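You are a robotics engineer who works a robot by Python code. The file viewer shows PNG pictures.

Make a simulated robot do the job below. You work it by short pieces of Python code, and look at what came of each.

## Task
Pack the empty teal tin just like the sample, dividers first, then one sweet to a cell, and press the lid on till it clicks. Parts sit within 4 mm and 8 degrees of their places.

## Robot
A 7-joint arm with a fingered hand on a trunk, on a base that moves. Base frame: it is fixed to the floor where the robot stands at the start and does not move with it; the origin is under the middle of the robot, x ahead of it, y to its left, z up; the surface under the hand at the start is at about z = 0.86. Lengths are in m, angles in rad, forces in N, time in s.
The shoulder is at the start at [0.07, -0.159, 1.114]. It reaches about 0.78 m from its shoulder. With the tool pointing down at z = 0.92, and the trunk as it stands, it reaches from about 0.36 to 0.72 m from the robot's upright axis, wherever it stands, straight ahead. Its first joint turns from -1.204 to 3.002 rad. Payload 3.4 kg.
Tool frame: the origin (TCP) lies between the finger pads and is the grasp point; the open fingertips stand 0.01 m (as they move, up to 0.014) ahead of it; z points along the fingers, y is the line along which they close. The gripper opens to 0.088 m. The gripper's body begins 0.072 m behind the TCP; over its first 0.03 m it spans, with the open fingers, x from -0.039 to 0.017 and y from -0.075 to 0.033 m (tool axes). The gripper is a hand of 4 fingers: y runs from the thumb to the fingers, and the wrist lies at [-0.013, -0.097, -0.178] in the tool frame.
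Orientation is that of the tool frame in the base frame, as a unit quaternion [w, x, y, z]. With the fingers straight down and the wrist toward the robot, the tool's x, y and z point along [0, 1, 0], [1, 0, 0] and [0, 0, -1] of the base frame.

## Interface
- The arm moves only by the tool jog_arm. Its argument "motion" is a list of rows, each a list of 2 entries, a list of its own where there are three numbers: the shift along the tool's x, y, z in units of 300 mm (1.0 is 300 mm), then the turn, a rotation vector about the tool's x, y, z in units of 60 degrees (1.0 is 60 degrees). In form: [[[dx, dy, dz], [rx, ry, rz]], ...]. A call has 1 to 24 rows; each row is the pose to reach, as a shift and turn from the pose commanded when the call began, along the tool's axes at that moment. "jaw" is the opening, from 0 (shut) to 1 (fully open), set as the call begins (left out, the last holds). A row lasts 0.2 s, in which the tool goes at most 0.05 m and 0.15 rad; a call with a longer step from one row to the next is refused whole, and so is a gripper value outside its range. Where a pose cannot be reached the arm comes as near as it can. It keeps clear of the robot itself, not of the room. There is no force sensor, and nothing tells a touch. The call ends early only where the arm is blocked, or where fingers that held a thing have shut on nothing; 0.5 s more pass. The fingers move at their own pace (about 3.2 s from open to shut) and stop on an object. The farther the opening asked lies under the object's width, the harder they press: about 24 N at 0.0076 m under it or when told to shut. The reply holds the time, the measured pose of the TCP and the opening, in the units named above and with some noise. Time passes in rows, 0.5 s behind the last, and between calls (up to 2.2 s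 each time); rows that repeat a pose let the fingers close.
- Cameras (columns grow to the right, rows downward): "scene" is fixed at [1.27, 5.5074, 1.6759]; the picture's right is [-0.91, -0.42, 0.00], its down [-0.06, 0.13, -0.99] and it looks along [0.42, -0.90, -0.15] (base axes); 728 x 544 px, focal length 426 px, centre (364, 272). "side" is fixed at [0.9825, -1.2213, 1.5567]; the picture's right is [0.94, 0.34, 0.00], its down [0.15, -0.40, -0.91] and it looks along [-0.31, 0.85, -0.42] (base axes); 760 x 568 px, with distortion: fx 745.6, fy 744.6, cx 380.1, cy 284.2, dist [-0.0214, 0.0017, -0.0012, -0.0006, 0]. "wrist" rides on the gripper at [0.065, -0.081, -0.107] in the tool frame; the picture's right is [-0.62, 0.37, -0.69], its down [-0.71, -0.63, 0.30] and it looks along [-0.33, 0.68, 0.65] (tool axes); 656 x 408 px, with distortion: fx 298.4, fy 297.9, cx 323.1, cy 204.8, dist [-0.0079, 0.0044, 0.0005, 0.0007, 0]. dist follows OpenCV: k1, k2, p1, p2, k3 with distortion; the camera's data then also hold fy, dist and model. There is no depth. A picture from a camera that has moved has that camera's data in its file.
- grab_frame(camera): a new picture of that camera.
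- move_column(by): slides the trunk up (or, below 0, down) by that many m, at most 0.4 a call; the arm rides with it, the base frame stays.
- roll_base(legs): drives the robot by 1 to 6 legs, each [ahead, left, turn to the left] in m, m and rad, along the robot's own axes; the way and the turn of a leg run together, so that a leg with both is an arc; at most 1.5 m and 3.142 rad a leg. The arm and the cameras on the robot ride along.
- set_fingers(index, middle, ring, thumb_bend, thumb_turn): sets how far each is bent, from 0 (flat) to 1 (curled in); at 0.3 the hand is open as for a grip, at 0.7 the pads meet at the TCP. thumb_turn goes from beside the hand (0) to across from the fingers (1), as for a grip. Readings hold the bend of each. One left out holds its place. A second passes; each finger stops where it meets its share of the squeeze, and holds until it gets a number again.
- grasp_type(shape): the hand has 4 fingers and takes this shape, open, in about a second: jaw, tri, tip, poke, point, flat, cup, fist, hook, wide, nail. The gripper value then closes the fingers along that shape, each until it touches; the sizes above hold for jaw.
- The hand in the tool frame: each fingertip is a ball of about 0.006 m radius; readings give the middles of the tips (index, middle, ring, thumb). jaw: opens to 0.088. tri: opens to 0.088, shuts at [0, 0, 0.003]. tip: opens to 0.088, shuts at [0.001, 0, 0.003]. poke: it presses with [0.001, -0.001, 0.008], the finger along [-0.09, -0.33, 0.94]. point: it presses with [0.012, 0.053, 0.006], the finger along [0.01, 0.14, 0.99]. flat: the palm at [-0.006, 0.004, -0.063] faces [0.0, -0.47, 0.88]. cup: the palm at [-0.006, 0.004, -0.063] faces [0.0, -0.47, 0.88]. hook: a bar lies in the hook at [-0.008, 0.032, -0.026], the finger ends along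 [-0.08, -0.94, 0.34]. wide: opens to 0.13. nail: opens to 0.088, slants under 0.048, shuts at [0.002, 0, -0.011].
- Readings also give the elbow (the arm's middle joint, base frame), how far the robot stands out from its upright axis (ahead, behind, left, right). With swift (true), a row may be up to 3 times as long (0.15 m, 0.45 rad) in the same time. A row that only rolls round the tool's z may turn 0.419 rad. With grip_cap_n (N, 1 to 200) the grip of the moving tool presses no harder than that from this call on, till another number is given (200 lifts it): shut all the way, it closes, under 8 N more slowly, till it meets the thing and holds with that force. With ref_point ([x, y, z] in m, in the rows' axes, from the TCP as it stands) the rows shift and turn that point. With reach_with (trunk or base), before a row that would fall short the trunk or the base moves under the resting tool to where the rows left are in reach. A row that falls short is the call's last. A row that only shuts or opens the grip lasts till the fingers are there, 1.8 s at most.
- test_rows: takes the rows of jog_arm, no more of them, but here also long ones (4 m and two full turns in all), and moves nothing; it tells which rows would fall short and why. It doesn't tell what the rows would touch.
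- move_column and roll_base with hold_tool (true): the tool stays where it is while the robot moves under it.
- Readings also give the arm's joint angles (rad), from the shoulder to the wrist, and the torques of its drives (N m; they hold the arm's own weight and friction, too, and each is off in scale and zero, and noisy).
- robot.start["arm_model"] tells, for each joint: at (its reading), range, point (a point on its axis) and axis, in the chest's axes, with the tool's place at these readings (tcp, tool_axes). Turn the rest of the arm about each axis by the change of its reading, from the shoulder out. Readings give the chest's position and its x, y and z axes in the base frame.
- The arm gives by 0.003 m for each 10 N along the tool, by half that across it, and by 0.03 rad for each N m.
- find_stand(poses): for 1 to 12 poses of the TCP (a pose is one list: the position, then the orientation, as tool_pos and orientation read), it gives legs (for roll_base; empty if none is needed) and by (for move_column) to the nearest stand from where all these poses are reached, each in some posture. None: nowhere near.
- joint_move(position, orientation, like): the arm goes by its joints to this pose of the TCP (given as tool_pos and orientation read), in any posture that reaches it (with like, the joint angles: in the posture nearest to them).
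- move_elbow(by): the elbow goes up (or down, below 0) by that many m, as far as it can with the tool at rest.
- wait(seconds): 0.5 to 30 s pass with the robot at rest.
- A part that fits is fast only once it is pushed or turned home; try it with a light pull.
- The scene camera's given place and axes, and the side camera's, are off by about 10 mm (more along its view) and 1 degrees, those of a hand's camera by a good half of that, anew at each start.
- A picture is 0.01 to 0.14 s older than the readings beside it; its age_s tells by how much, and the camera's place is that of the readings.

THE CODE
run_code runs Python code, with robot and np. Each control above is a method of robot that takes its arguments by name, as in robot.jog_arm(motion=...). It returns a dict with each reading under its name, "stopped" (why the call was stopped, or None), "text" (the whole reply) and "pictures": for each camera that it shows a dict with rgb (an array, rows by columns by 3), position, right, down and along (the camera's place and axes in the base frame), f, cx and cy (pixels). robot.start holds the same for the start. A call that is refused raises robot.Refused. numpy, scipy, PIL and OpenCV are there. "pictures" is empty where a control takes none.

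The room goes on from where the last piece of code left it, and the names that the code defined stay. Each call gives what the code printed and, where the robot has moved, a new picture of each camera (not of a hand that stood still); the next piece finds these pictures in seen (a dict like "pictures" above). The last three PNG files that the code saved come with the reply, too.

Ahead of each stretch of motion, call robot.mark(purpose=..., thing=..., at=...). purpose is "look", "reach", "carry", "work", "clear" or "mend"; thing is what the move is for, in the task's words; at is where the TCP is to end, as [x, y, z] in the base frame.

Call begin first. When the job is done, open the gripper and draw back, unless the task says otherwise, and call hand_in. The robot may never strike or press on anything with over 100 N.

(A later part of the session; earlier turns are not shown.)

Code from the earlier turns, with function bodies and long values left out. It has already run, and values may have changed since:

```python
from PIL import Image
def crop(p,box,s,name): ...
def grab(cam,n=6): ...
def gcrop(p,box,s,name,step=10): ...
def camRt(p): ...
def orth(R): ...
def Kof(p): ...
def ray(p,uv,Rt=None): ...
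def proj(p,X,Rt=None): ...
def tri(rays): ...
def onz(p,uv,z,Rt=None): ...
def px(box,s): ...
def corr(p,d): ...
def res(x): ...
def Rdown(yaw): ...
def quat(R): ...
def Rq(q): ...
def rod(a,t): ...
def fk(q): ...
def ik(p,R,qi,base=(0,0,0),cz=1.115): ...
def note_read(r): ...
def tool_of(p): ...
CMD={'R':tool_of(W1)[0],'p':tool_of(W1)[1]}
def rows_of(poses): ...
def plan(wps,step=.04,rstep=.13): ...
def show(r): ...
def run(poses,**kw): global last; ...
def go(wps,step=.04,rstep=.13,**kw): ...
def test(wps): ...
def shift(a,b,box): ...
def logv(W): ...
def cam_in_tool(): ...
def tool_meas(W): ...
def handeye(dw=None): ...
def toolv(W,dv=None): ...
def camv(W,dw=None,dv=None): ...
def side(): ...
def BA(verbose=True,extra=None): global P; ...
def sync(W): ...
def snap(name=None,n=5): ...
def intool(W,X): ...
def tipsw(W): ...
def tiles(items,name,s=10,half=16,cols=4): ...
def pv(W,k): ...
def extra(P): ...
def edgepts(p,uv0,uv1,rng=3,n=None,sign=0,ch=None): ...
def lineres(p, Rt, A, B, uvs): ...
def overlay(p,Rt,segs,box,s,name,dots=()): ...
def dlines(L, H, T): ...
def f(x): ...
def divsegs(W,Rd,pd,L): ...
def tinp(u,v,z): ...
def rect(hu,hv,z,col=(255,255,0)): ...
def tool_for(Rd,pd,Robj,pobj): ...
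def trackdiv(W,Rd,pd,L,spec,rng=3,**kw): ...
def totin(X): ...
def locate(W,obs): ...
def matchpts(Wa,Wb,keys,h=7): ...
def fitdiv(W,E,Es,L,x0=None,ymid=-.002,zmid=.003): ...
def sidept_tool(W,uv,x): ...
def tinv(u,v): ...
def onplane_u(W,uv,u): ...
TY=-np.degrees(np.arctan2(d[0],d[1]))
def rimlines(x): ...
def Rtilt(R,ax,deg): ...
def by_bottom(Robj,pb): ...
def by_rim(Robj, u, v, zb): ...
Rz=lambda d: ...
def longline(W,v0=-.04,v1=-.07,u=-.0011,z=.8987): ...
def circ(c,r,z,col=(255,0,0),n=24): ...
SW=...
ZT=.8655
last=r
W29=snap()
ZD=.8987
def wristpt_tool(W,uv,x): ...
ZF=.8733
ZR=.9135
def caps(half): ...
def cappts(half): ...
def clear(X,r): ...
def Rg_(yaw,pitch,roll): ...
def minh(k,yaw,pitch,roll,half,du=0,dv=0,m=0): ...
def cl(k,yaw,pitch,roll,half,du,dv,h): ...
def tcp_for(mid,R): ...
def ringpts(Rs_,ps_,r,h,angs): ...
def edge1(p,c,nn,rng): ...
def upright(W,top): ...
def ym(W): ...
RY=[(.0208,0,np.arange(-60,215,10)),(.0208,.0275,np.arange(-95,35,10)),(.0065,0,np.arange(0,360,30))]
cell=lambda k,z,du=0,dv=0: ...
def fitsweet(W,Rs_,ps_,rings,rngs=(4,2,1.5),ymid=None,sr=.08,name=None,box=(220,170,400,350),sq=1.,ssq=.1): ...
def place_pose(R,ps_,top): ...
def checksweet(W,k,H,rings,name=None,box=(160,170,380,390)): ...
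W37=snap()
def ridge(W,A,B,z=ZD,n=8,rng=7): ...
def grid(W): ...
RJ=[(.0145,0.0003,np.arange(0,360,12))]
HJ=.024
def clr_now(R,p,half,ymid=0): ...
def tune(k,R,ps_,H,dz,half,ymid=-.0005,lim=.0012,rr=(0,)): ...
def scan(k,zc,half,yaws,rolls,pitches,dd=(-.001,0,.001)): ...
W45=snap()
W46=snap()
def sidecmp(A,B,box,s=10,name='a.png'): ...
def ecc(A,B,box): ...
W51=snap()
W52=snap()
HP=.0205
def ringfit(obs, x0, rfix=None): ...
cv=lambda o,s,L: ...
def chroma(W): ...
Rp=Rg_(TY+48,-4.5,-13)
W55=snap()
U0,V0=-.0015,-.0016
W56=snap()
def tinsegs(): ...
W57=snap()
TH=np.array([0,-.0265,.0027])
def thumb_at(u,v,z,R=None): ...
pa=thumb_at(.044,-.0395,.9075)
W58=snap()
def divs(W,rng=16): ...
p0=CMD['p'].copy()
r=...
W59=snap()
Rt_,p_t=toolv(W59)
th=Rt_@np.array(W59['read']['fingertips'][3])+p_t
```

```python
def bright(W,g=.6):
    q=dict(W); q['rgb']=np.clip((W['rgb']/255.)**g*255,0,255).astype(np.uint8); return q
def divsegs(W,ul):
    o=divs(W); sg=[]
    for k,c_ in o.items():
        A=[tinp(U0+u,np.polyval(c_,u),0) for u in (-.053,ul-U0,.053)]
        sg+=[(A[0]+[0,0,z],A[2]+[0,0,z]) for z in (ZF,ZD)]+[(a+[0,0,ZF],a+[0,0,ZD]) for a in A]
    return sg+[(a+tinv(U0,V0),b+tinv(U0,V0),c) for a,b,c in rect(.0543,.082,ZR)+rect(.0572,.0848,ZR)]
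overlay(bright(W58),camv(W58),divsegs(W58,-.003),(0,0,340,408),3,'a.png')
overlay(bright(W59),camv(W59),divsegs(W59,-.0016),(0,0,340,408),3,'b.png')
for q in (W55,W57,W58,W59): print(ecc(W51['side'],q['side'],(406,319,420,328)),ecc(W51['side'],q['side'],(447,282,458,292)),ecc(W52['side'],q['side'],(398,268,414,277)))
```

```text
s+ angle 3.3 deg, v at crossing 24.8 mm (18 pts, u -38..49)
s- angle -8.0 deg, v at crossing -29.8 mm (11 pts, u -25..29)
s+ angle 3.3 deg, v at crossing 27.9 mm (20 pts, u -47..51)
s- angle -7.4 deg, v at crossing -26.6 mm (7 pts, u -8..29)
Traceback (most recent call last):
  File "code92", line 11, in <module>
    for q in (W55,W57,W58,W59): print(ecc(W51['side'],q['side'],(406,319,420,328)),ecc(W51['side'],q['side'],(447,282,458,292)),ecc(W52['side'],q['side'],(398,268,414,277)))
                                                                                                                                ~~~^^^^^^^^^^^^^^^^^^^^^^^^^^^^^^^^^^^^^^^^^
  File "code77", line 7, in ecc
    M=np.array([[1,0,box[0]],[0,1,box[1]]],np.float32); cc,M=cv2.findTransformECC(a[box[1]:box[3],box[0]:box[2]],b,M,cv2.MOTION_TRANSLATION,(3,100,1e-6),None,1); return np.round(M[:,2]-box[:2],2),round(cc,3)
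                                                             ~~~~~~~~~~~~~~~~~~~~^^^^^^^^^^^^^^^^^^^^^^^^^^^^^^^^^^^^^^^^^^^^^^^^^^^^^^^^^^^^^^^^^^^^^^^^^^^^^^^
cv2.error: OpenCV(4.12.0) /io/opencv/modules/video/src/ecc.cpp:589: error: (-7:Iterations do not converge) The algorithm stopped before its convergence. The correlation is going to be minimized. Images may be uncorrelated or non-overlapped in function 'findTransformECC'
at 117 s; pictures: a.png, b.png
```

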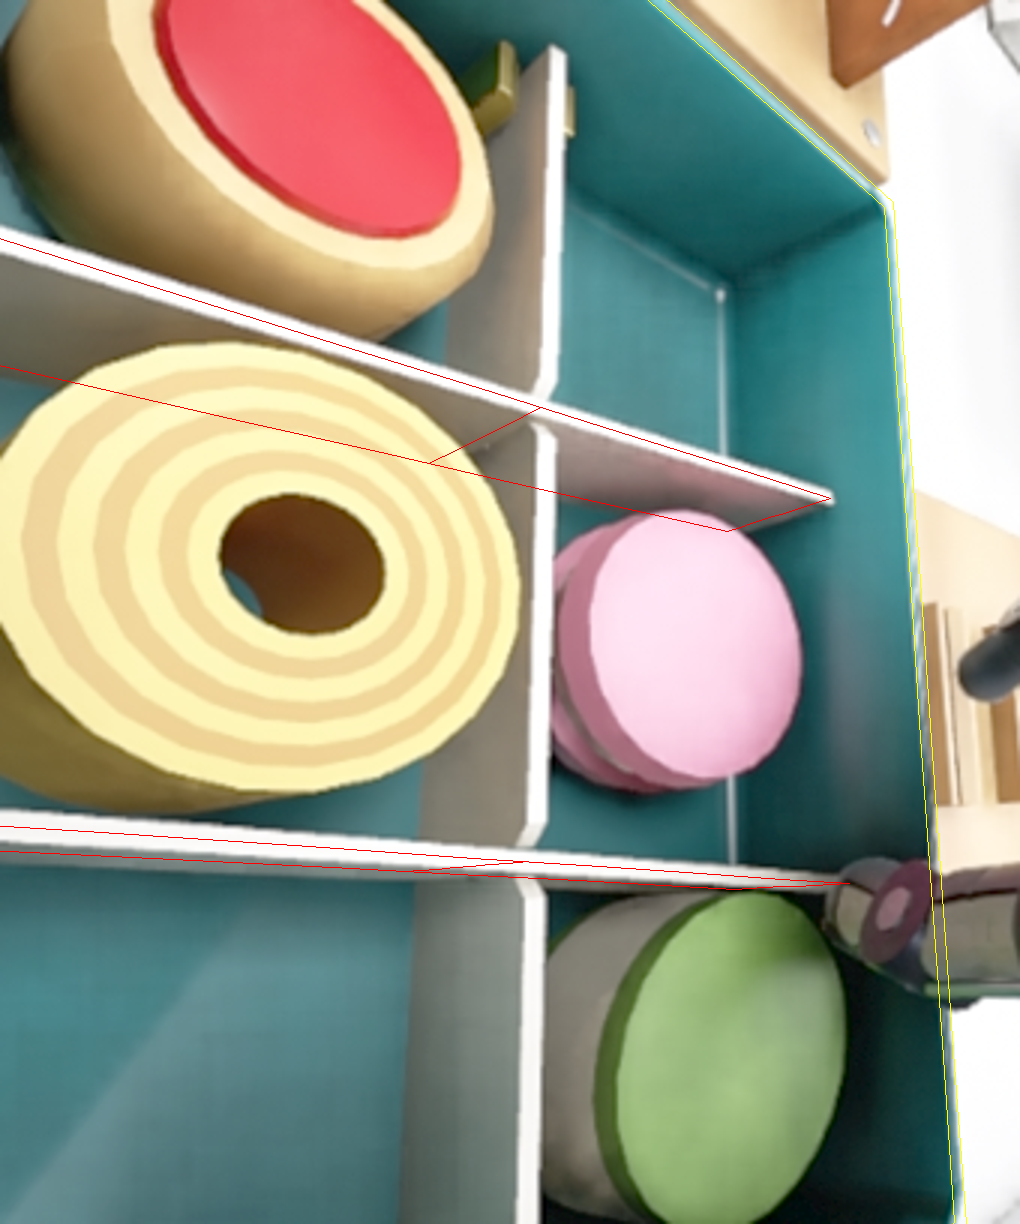

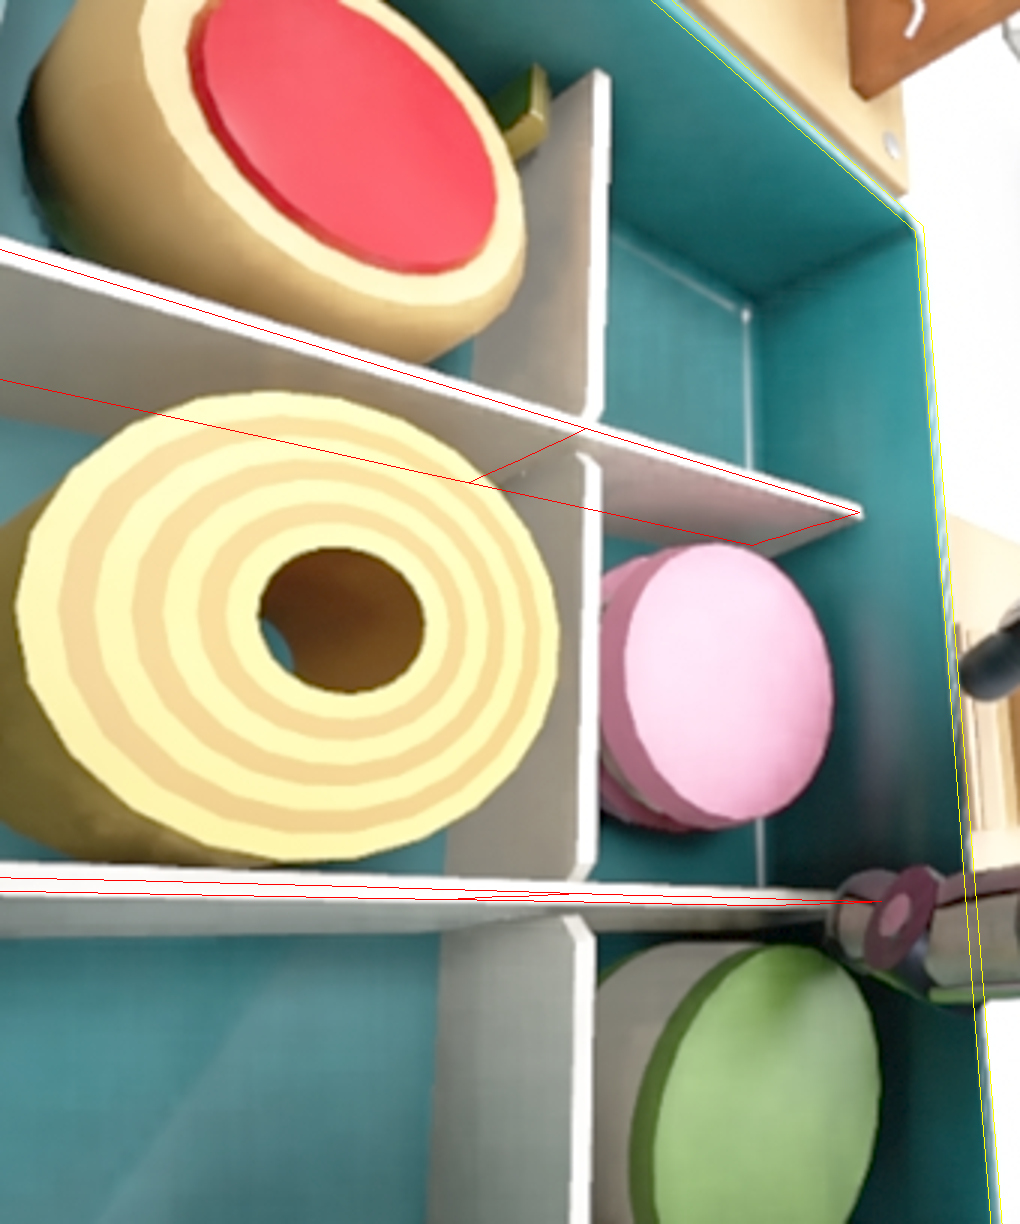

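```python
p0=CMD['p'].copy()
r=run([(p0+tinv(0,dv_),Rp) for dv_ in (.0015,.003,.0045,.0055)])
W60=snap()
if r['stopped']: sync(W60)
grid(W60)
Rt_,p_t=toolv(W60); th=Rt_@np.array(W60['read']['fingertips'][3])+p_t; print('thumb',np.round(totin(th)*1000,1))
checksweet(W60,'pink',HP+.0008,[(.0198,0,np.arange(0,360,12))]); checksweet(W60,'green',.026,[(.02,0,np.arange(0,360,12))]); checksweet(W60,'yellow',.028,[RY[0],RY[2]])
overlay(bright(W60),camv(W60),divsegs(W60,-.0016),(0,0,340,408),3,'b.png')
```

```text
t 118.5 stopped None pos [0.6456, 0.0369, 0.9077] err mm [ 0.8 -0.3  1.6] rot err deg [-0.25  0.18 -0.14] w 0.0391
  q [2.173, 0.579, 0.726, 1.998, -2.22, -0.6, 1.14] tau [9.06, -2.63, 4.12, -2.58, 0.13, 0.53, 0.15] chest [0.122, 0.087, 1.1149]
  tips [[0.0006, 0.0248, 0.0028], [-0.0062, -0.003, -0.0401], [-0.0213, -0.0055, -0.0462], [-0.0003, -0.0268, 0.0029]] bend [0.52, 0.93, 0.95, 0.52, 1.0]
tool [0.6455 0.0367 0.9079] err mm [ 0.7 -0.4  1.8] rot [-0.33  0.17 -0.11]
long v+ -1.5 (8); long mid -1.7 (8); long v- -1.7 (4); s+ near 27.3 (8); 
thumb [ 44.1 -28.7 903.2]
sweet top in tool mm [ 33.4 -17.3   4.6] axis in tool [ 0.228 -0.074  0.971] scale y,x [1.    0.999] tilt deg (base x,y) [ 0.1 -0. ] top base [0.6139 0.053  0.8946] tin mm [ 26.8   0.6 894.6] med res 0.01 30
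pink off its place (u,v) mm [0.6 2.2]
sweet top in tool mm [ -5.8 -59.    5.4] axis in tool [ 0.228 -0.075  0.971] scale y,x [1.    0.998] tilt deg (base x,y) [0.1 0. ] top base [ 0.6017 -0.0027  0.8997] tin mm [ 27.  -56.4 899.7] med res 0.11 20
green off its place (u,v) mm [1.2 0.3]
sweet top in tool mm [ 70.1 -53.9 -14.1] axis in tool [ 0.229 -0.073  0.971] scale y,x [1.001 0.993] tilt deg (base x,y) [ 0.1 -0.1] top base [0.5605 0.064  0.9018] tin mm [-27.7  -0.2 901.8] med res 0.25 37
yellow off its place (u,v) mm [1.7 1.4]
s+ angle 3.3 deg, v at crossing 28.6 mm (20 pts, u -47..51)
s- angle -2.0 deg, v at crossing -26.1 mm (6 pts, u -8..23)
at 118 s; pictures: scene, wrist, side, b.png
```

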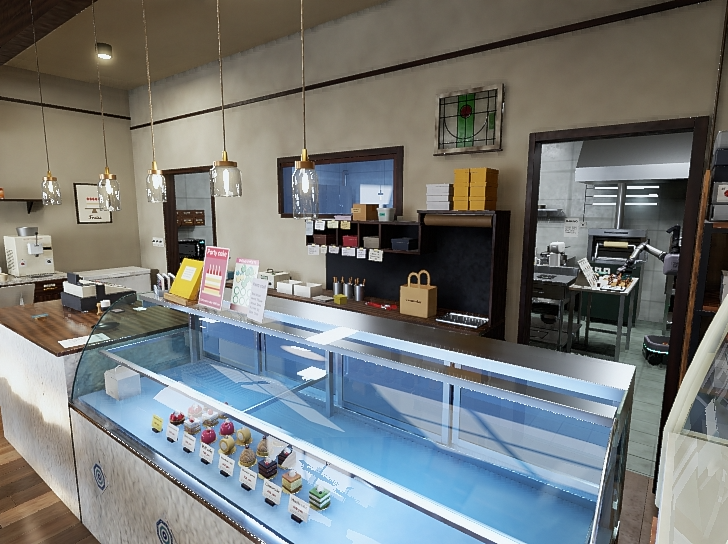

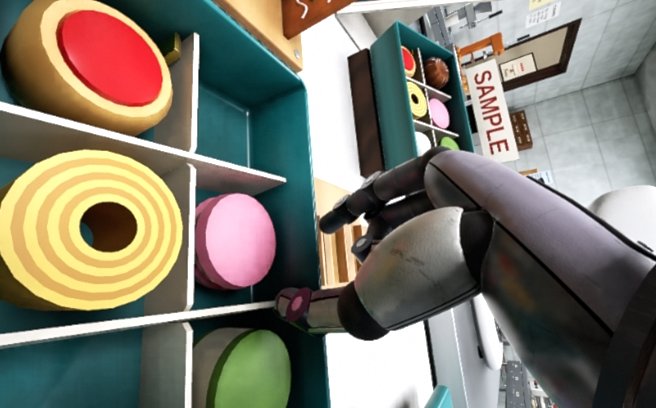

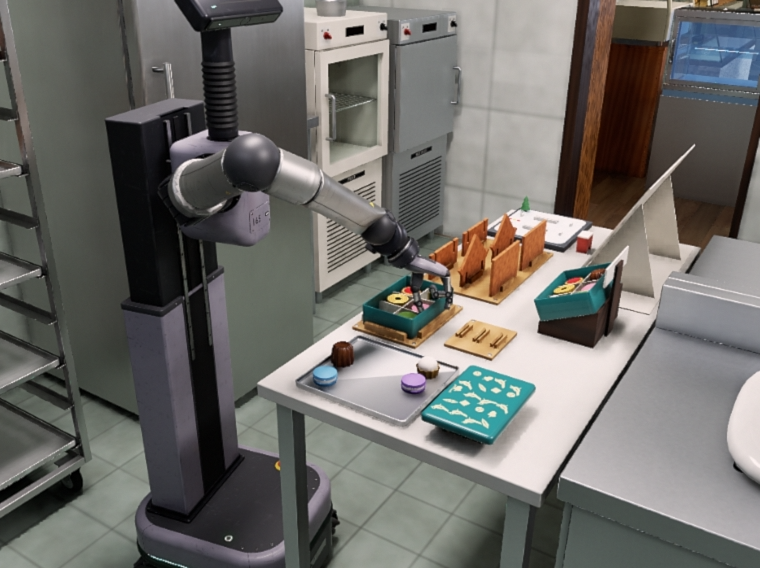

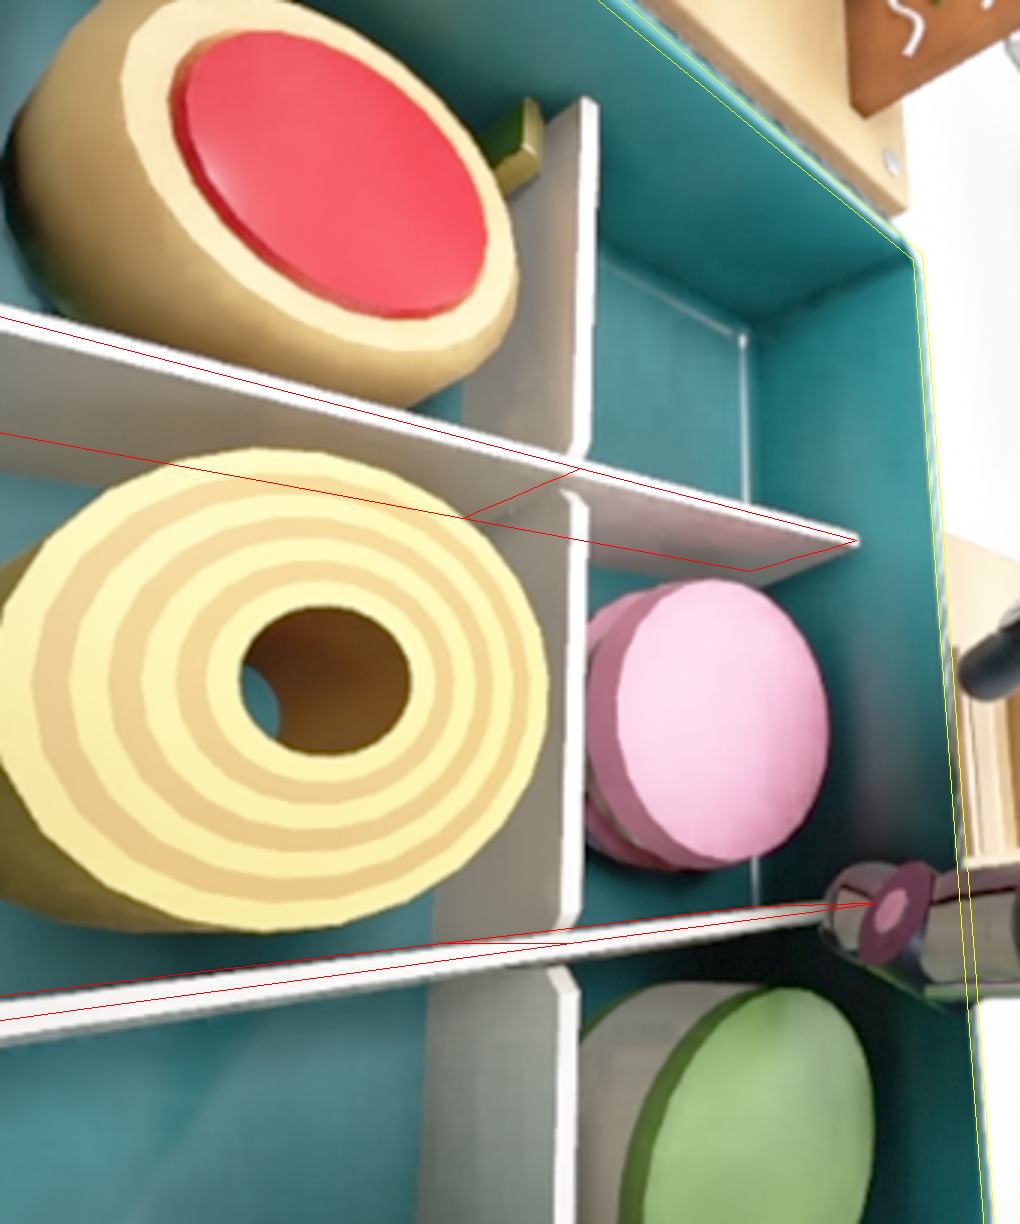

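```python
p0=CMD['p'].copy()
r=run([(p0+tinv(0,dv_)+[0,0,dz_],Rp) for dv_,dz_ in ((.0012,0),(.0022,0),(.0022,0),(.001,.0003),(-.0003,.0004),(-.0013,.0004))])
W61=snap()
if r['stopped']: sync(W61)
grid(W61)
Rt_,p_t=toolv(W61); th=Rt_@np.array(W61['read']['fingertips'][3])+p_t; print('thumb',np.round(totin(th)*1000,1))
checksweet(W61,'pink',HP+.0008,[(.0198,0,np.arange(0,360,12))]); checksweet(W61,'green',.026,[(.02,0,np.arange(0,360,12))]); checksweet(W61,'yellow',.028,[RY[0],RY[2]])
overlay(bright(W61),camv(W61),divsegs(W61,-.0016),(0,0,340,408),3,'b.png')
```

```text
t 120.0 stopped None pos [0.6444, 0.0358, 0.9077] err mm [-0.1 -0.1  1.2] rot err deg [-0.15  0.13 -0.13] w 0.0378
  q [2.175, 0.586, 0.726, 2.004, -2.225, -0.6, 1.143] tau [9.17, -1.54, 4.02, -1.82, -0.05, 0.22, 0.15] chest [0.1223, 0.0873, 1.1149]
  tips [[0.0006, 0.0248, 0.0028], [-0.0062, -0.003, -0.0401], [-0.0213, -0.0055, -0.0462], [0.0014, -0.0234, 0.0027]] bend [0.52, 0.93, 0.95, 0.54, 0.99]
tool [0.6451 0.0361 0.908 ] err mm [0.6 0.2 1.5] rot [-0.27  0.07 -0.11]
long v+ -2.0 (8); long mid -2.0 (8); long v- -1.9 (4); s+ near 27.7 (8); 
thumb [ 44.8 -25.7 903.3]
sweet top in tool mm [ 33.7 -16.4   4.8] axis in tool [ 0.228 -0.076  0.971] scale y,x [0.999 0.999] tilt deg (base x,y) [0.1 0. ] top base [0.6141 0.0531 0.8944] tin mm [ 27.    0.8 894.4] med res 0.02 30
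pink off its place (u,v) mm [0.6 2.3]
sweet top in tool mm [ -5.4 -58.2   5.3] axis in tool [ 0.228 -0.077  0.971] scale y,x [1.001 0.997] tilt deg (base x,y) [0.1 0. ] top base [ 0.6017 -0.0025  0.8997] tin mm [ 27.  -56.2 899.7] med res 0.12 21
green off its place (u,v) mm [1.2 0.5]
sweet top in tool mm [ 70.5 -55.1 -13.8] axis in tool [ 0.229 -0.074  0.971] scale y,x [1.001 0.987] tilt deg (base x,y) [ 0.  -0.1] top base [0.5589 0.063  0.9013] tin mm [-29.1  -1.6 901.3] med res 0.43 19
yellow off its place (u,v) mm [0.1 0. ]
s+ angle 3.2 deg, v at crossing 29.0 mm (20 pts, u -46..51)
s- angle 0.1 deg, v at crossing -25.5 mm (6 pts, u 4..28)
at 120 s; pictures: scene, wrist, side, b.png
```

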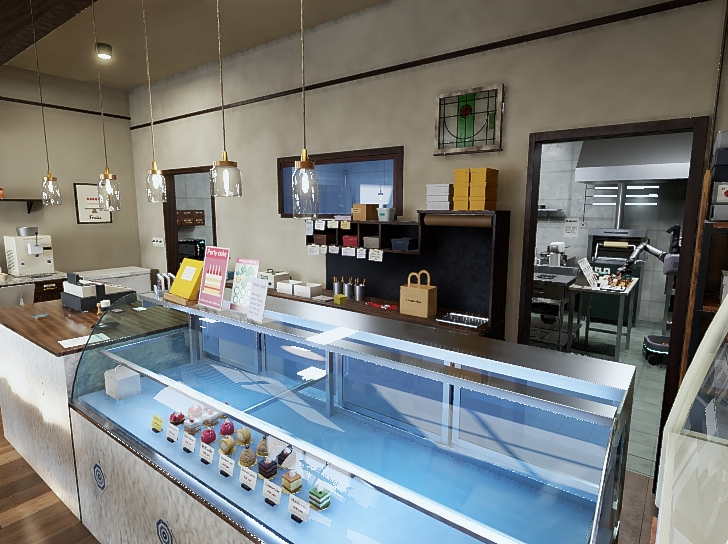

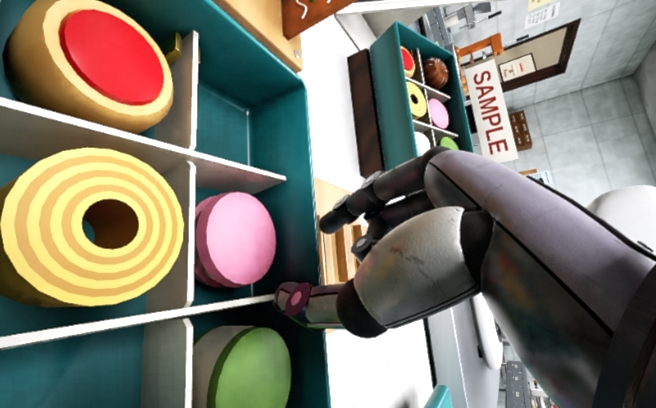

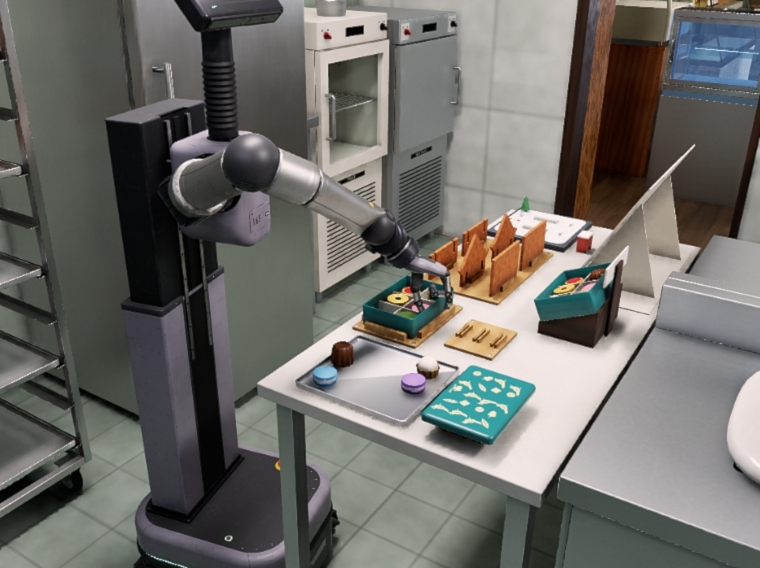

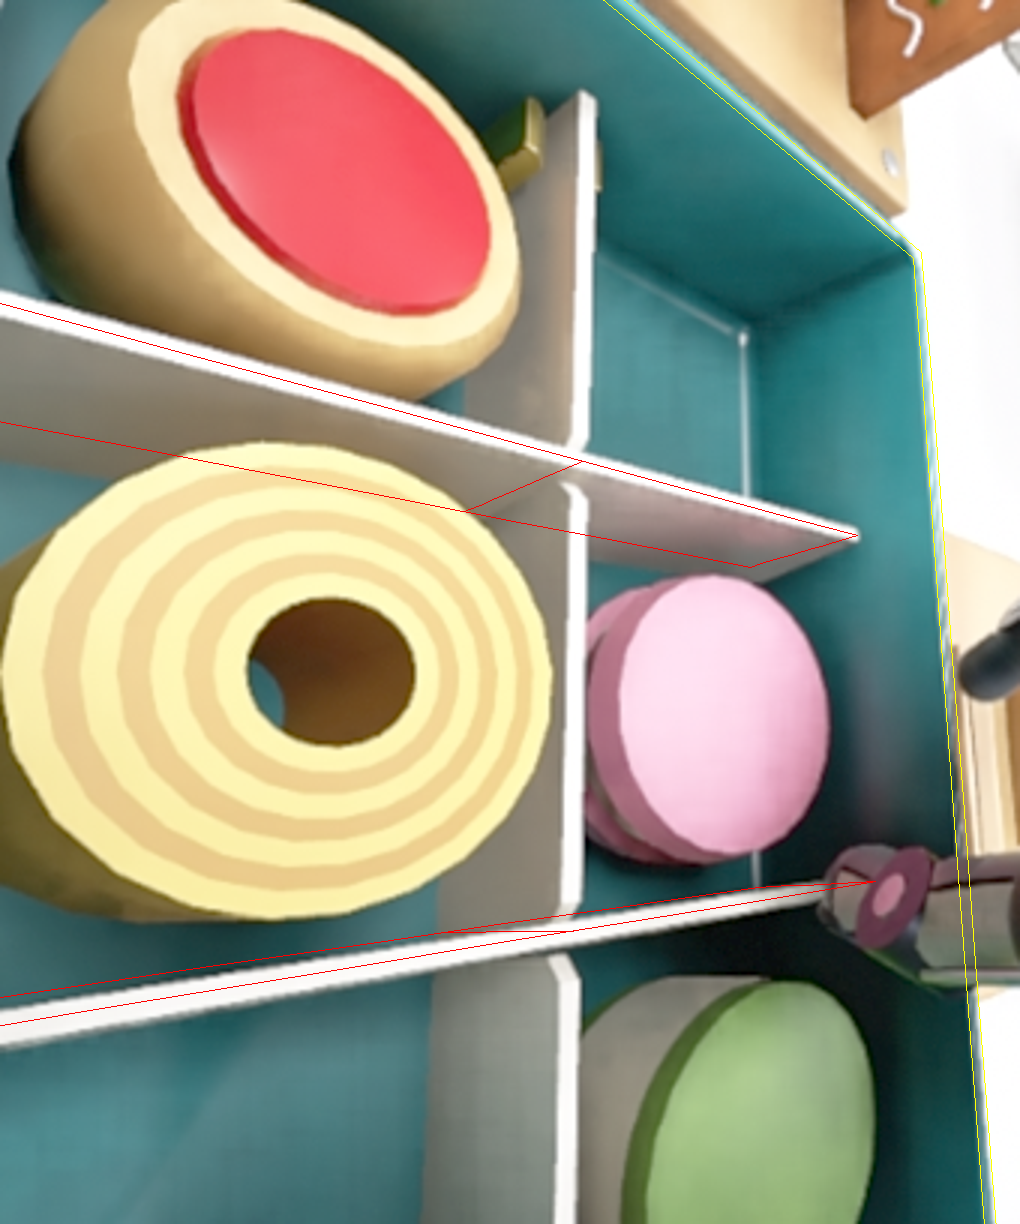

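```python
p0=CMD['p'].copy()
r=run([(p0+tinv(0,dv_)+[0,0,dz_],Rp) for dv_,dz_ in ((-.001,.0004),(-.002,.0006),(-.0028,.0006))])
W62=snap()
if r['stopped']: sync(W62)
def rep(W):
    Rt_,p_t=toolv(W); th=Rt_@np.array(W['read']['fingertips'][3])+p_t; print('thumb',np.round(totin(th)*1000,1)); grid(W)
    checksweet(W,'pink',HP+.0008,[(.0198,0,np.arange(0,360,12))])
    overlay(bright(W),camv(W),divsegs(W,-.0016),(0,0,340,408),3,'b.png')
rep(W62)
```

```text
t 121.0 stopped None pos [0.6446, 0.0336, 0.9082] err mm [0.7 0.4 1.1] rot err deg [ 0.    0.18 -0.12] w 0.0392
  q [2.178, 0.597, 0.721, 2.011, -2.229, -0.599, 1.14] tau [10.67, -1.04, 4.0, -2.18, -0.11, 0.02, 0.06] chest [0.1222, 0.0874, 1.1142]
  tips [[0.0006, 0.0248, 0.0028], [-0.0062, -0.003, -0.0401], [-0.0213, -0.0055, -0.0462], [0.0013, -0.0256, 0.0014]] bend [0.52, 0.93, 0.95, 0.51, 1.0]
tool [0.6443 0.0338 0.9077] err mm [0.4 0.7 0.6] rot [-0.14  0.16 -0.09]
thumb [ 42.9 -29.7 904.2]
long v+ -1.8 (8); long mid -1.8 (8); long v- -1.7 (4); s+ near 26.0 (3); s+ far 28.4 (8); s- near -28.6 (6); s- far -29.0 (4); 
sweet top in tool mm [ 35.4 -14.2   4.4] axis in tool [ 0.225 -0.076  0.971] scale y,x [0.999 0.998] tilt deg (base x,y) [0.1 0. ] top base [0.6141 0.0535 0.8944] tin mm [ 26.9   1.1 894.4] med res 0.03 30
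pink off its place (u,v) mm [0.5 2.7]
s+ angle 3.3 deg, v at crossing 26.7 mm (20 pts, u -47..50)
s- angle -0.5 deg, v at crossing -28.8 mm (15 pts, u -42..29)
at 121 s; pictures: scene, wrist, side, b.png
```

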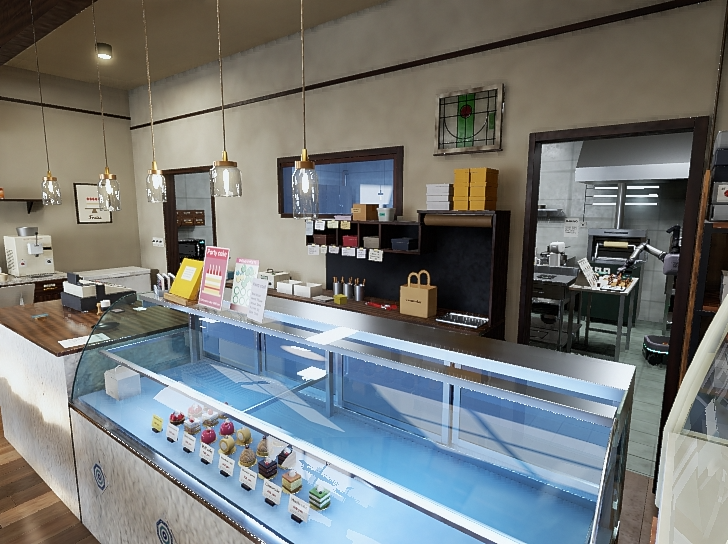

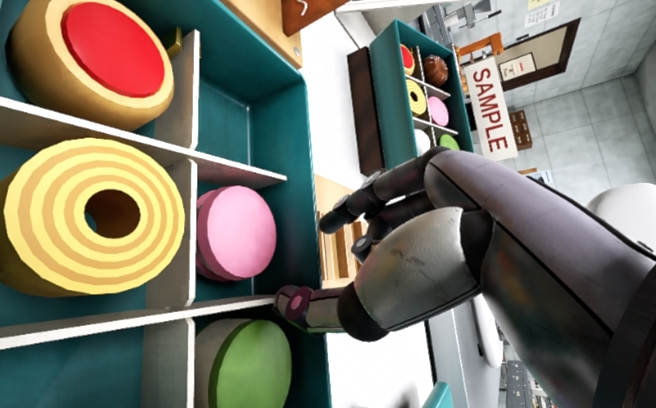

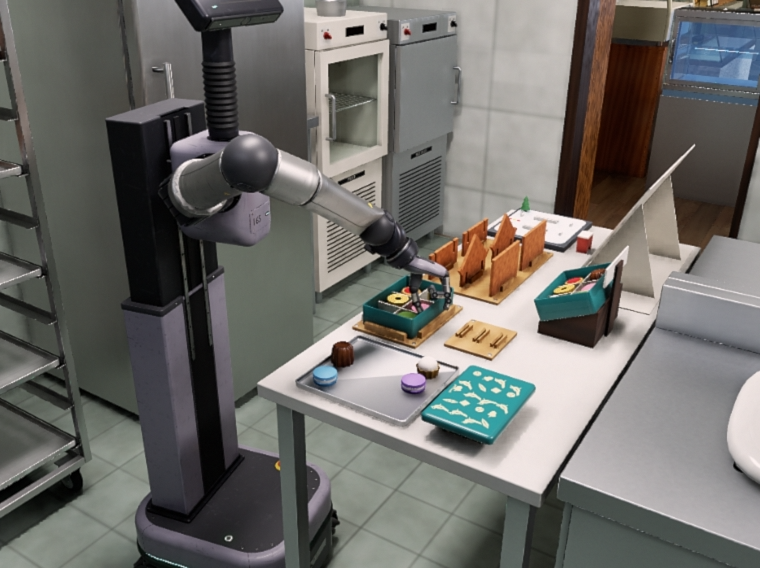

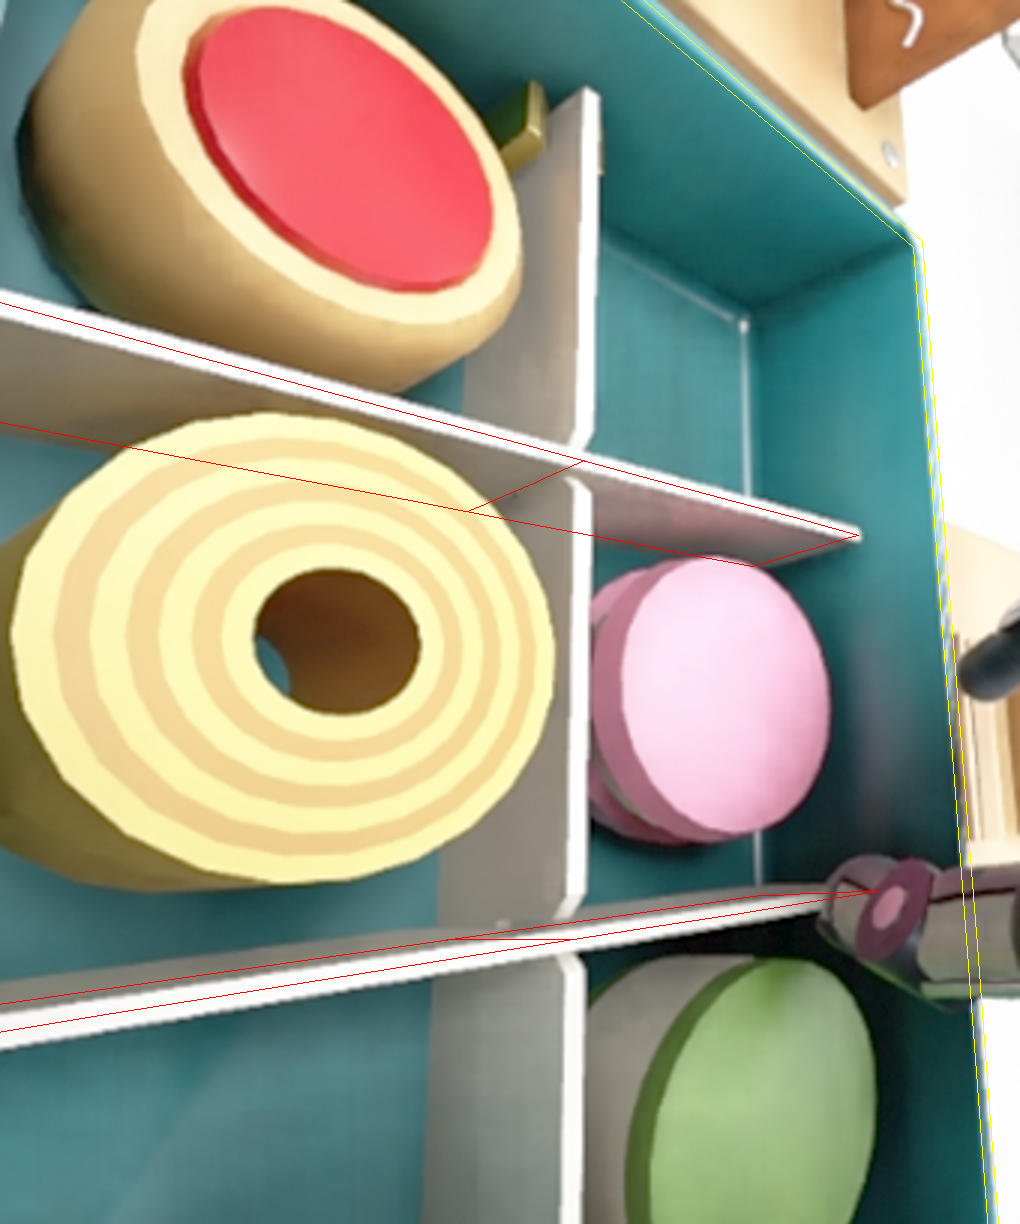

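```python
U0,V0=-.0014,-.0008
cc=SW['can'][0]
sg=circ(cc,.021,ZT)+circ(cc,.019,ZT+.027,(0,255,0))+circ(cc,.0125,ZT+.034,(0,255,255))
ims=[]
for q in (W29,W45,W46,W37):
    c_=pv(q,np.array([*cc,ZT+.017])).astype(int); c_=np.clip(c_,[85,85],[570,323])
    overlay(bright(q),camv(q),sg,(c_[0]-85,c_[1]-85,c_[0]+85,c_[1]+85),3.5,'a.png'); ims.append(Image.open('a.png').copy())
im=Image.new('RGB',(1190,1190))
for i,t in enumerate(ims): im.paste(t,((i%2)*595,(i//2)*595))
im.save('a.png')
for zc in (.897,.899,.901):
    print(zc,scan('can',zc,.0255,(44,46,48),(-6,0,6),(-14,-11,-8,-5)),scan('can',zc,.0255,(-49,-47,-45),(10,18,25),(-6,-3,0)))
```

```text
0.897 (np.float64(-1.56), 46, -11, -6, 0.001, -0.001, (np.float64(-1.5), np.float64(-1.5), np.float64(14.4))) (np.float64(-0.75), -47, -3, 25, 0.001, 0.001, (np.float64(0.1), np.float64(-0.5), np.float64(12.4)))
0.899 (np.float64(-0.6599999999999999), 46, -14, -6, 0.001, 0, (np.float64(-0.6), np.float64(-0.5), np.float64(17.4))) (np.float64(0.25), -49, -6, 25, 0.001, -0.001, (np.float64(0.7), np.float64(0.5), np.float64(14.3)))
0.901 (np.float64(0.04000000000000001), 46, -14, -6, 0.001, 0, (np.float64(0.3), np.float64(0.1), np.float64(19.2))) (np.float64(0.8500000000000001), -47, 0, 25, -0.001, 0, (np.float64(1.3), np.float64(1.1), np.float64(14.7)))
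at 121 s; pictures: a.png
```

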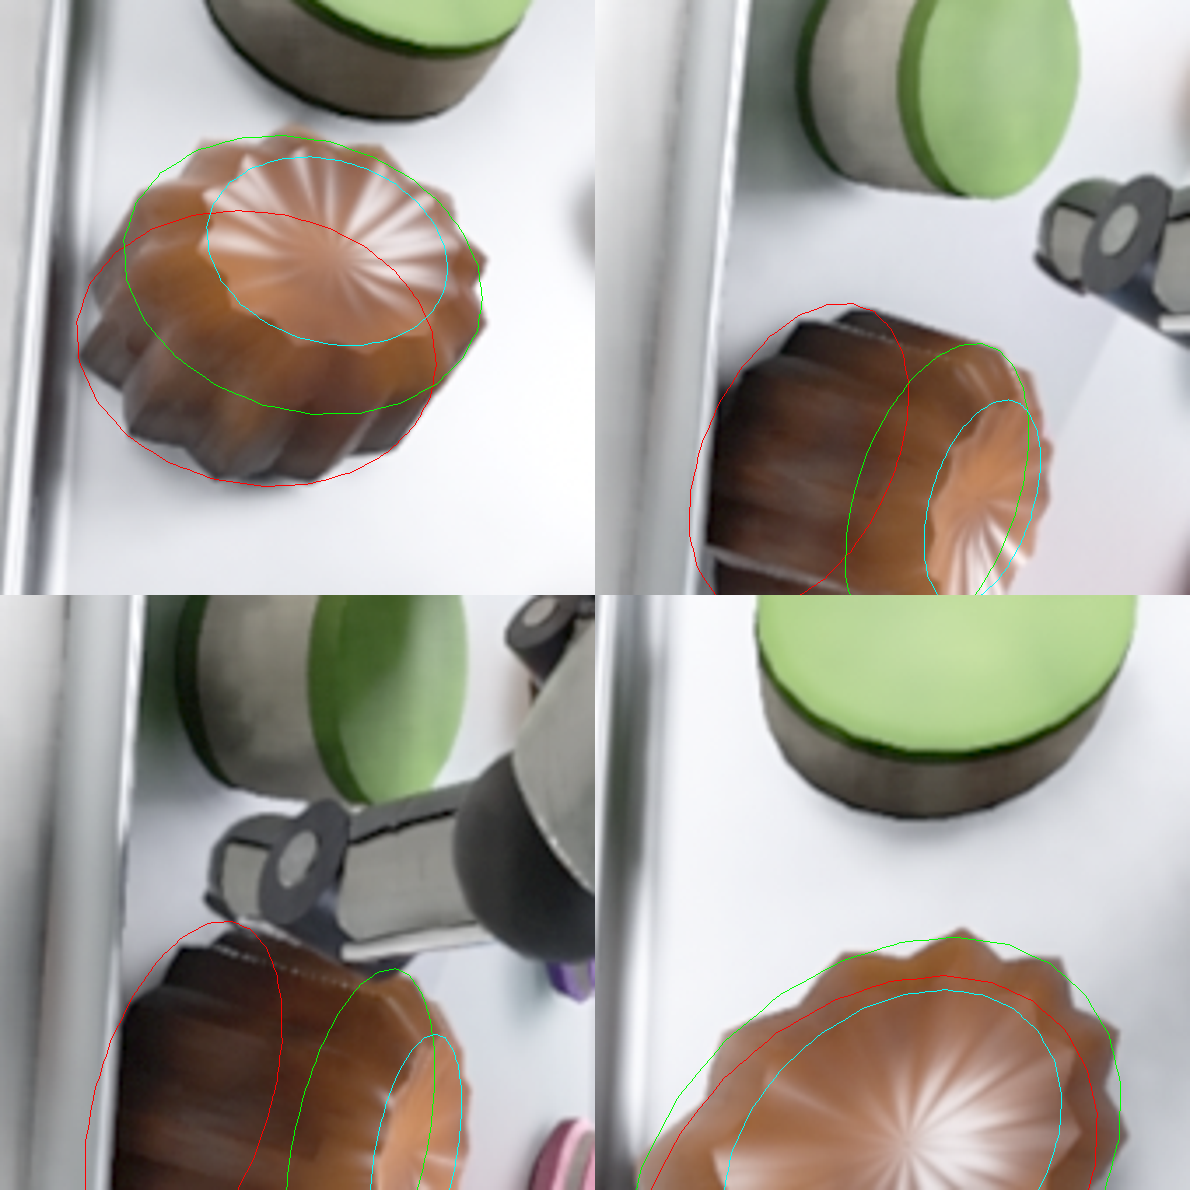

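```python
Rc=Rg_(TY-47,-3,22); Rw=Rg_(TY-44,2,-20)
wc=SW['white'][0]
up=(CMD['p']+[0,0,.04],CMD['R'])
test([up,([*cc,.93],Rc),([*cc,.89],Rc),([*cc,.96],Rc),(cell('can',.96),Rc),(cell('can',.9),Rc)])
test([up,([*wc,.93],Rw),([*wc,.882],Rw),([*wc,.96],Rw),(cell('white',.96),Rw),(cell('white',.895),Rw)])
print([j['range'] for j in robot.start['arm_model']['joints']] if 'joints' in robot.start['arm_model'] else robot.start['arm_model'])
for zc in (.893,.896,.899):
    print(zc,scan('white',zc,.0262,(44,46),(-6,0,6),(0,4,8,12)),scan('white',zc,.0262,(-49,-46,-43),(-10,-18,-25),(-6,-3,0,3)))
```

```text
would fall short: row 2, 4, 5 (row 2: joint 4 at its end (1 is at the shoulder); short by 0.036 m and 0.279 rad; another posture of the arm reaches the last pose; with reach_with the robot looks for a place from which the rows are in reach)
fingertips at the last pose, as now bent (base frame): [[0.639, 0.085, 0.898], [0.604, 0.099, 0.934], [0.59, 0.094, 0.934], [0.614, 0.129, 0.897]]
every row is in reach
fingertips at the last pose, as now bent (base frame): [[0.56, -0.011, 0.891], [0.552, 0.015, 0.935], [0.541, 0.011, 0.945], [0.533, 0.032, 0.894]]
{'at': [2.88049, 0.02635, 0.31817, 1.45211, -0.35797, -0.84369, 0.42446], 'range': [[-1.15192, 2.96706], [-0.40143, 2.56563], [-2.56563, 2.56563], [0.03491, 2.51327], [-2.86234, 2.86234], [-2.00713, 2.00713], [-3.00197, 3.00197]], 'point': [[0.0695, -0.0914, 0.0004], [0.0695, -0.158, 0.0004], [0.0911, -0.1602, 0.0815], [0.1678, -0.1563, 0.2638], [0.2603, -0.1293, 0.2807], [0.4479, -0.0683, 0.2567], [0.481, -0.0683, 0.2128]], 'axis': [[0.0, -1.0, 0.0007], [0.9662, -0.0002, -0.2577], [0.2576, -0.0257, 0.9659], [-0.2957, 0.9496, 0.1041], [0.9439, 0.3072, -0.1209], [0.3284, -0.9113, 0.2483], [0.6022, -0.0005, -0.7984]], 'slides': [False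, False, False, False, False, False, False], 'tcp': [0.5449, -0.0558, 0.0789], 'tool_axes': [[0.0003, 1.0, -0.0004], [1.0, -0.0003, 0.0004], [0.0004, -0.0004, -1.0]]}
0.893 (np.float64(-2.5), 46, 0, 0, 0.001, 0.001, (np.float64(-2.5), np.float64(-2.4), np.float64(12.0))) (np.float64(-2.18), -43, -3, -18, -0.001, -0.001, (np.float64(-2.0), np.float64(-1.9), np.float64(11.0)))
0.896 (np.float64(-2.06), 46, 4, -6, 0.001, 0, (np.float64(-2.0), np.float64(-1.9), np.float64(18.7))) (np.float64(-0.95), -43, -3, -25, -0.001, -0.001, (np.float64(-0.3), np.float64(-0.7), np.float64(15.1)))
0.899 (np.float64(-0.56), 46, 4, -6, 0.001, 0, (np.float64(-0.4), np.float64(-0.5), np.float64(21.4))) (np.float64(-0.18), -43, -3, -18, 0.001, 0, (np.float64(0.0), np.float64(0.1), np.float64(16.3)))
at 121 s; pictures: scene, wrist, side
```

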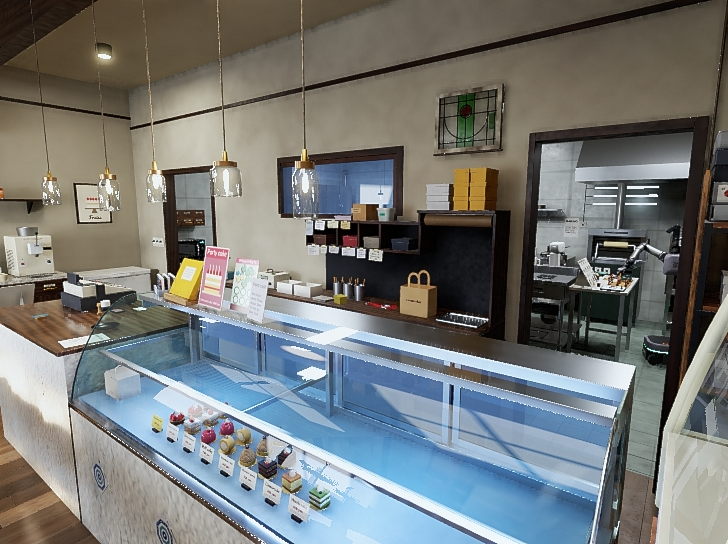

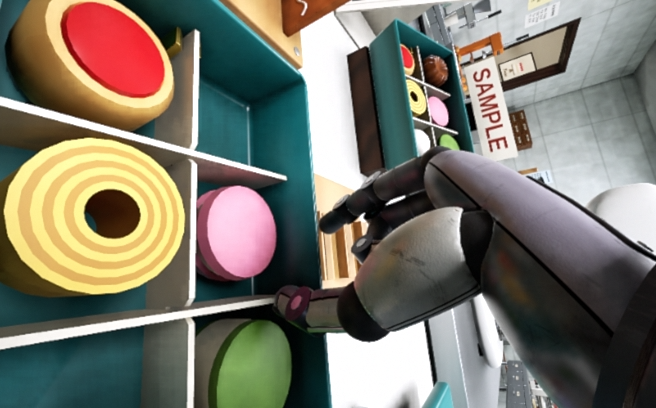

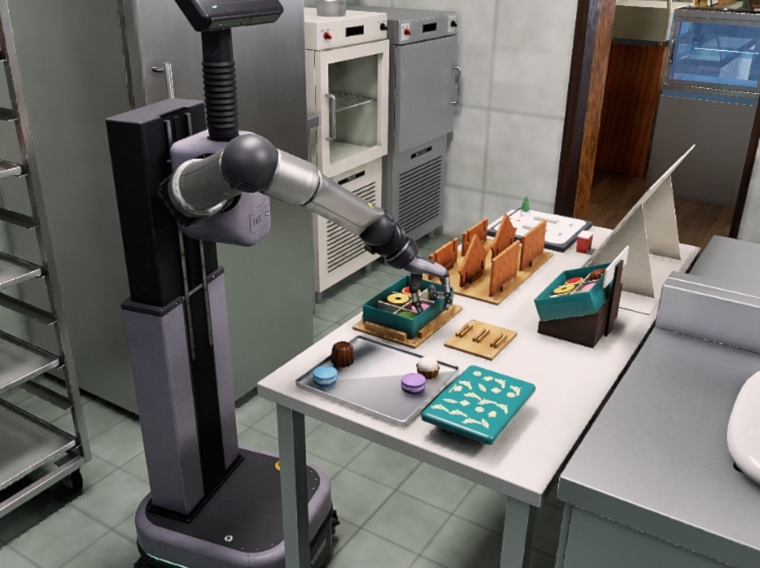

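```python
Rp=Rg_(TY+46,-11,-4)
for yaw,pit in ((46,-7),(60,-7),(75,-7)):
    Rc=Rg_(TY+yaw,pit,-4); print(yaw,pit)
    test([up,([*cc,.95],Rc),([*cc,.89],Rc),([*cc,.955],Rc),([.57,-.05,.96],Rg_(TY+(yaw+46)/2,-9,-4)),(cell('can',.96),Rp),(cell('can',.9),Rp)])
    for z in (.95,.89): print(ik([*cc,z],Rc,np.array(last['joint angles']),(.122,.087,0))[0])
```

```text
46 -7
every row is in reach
fingertips at the last pose, as now bent (base frame): [[0.646, 0.119, 0.902], [0.619, 0.096, 0.939], [0.623, 0.083, 0.945], [0.604, 0.093, 0.893]]
[ 1.9212  1.7572  1.2482  2.33   -1.6733 -0.8628  0.0042]
[ 1.8951  1.7445  1.0425  2.3042 -1.8411 -0.6866  0.0284]
60 -7
every row is in reach
fingertips at the last pose, as now bent (base frame): [[0.646, 0.119, 0.902], [0.619, 0.096, 0.939], [0.623, 0.083, 0.945], [0.604, 0.093, 0.893]]
[ 1.9772  1.7285  1.195   2.2192 -1.3829 -0.8858 -0.419 ]
[ 1.8734  1.7092  1.0743  2.1949 -1.4565 -0.6972 -0.478 ]
75 -7
every row is in reach
fingertips at the last pose, as now bent (base frame): [[0.646, 0.119, 0.902], [0.619, 0.096, 0.939], [0.623, 0.083, 0.945], [0.604, 0.093, 0.893]]
[ 1.962   1.6575  1.1967  2.09   -1.1173 -0.9714 -0.8128]
[ 1.9037  1.638   1.0471  2.0669 -1.1364 -0.8049 -0.9252]
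at 121 s; pictures: scene, wrist, side
```

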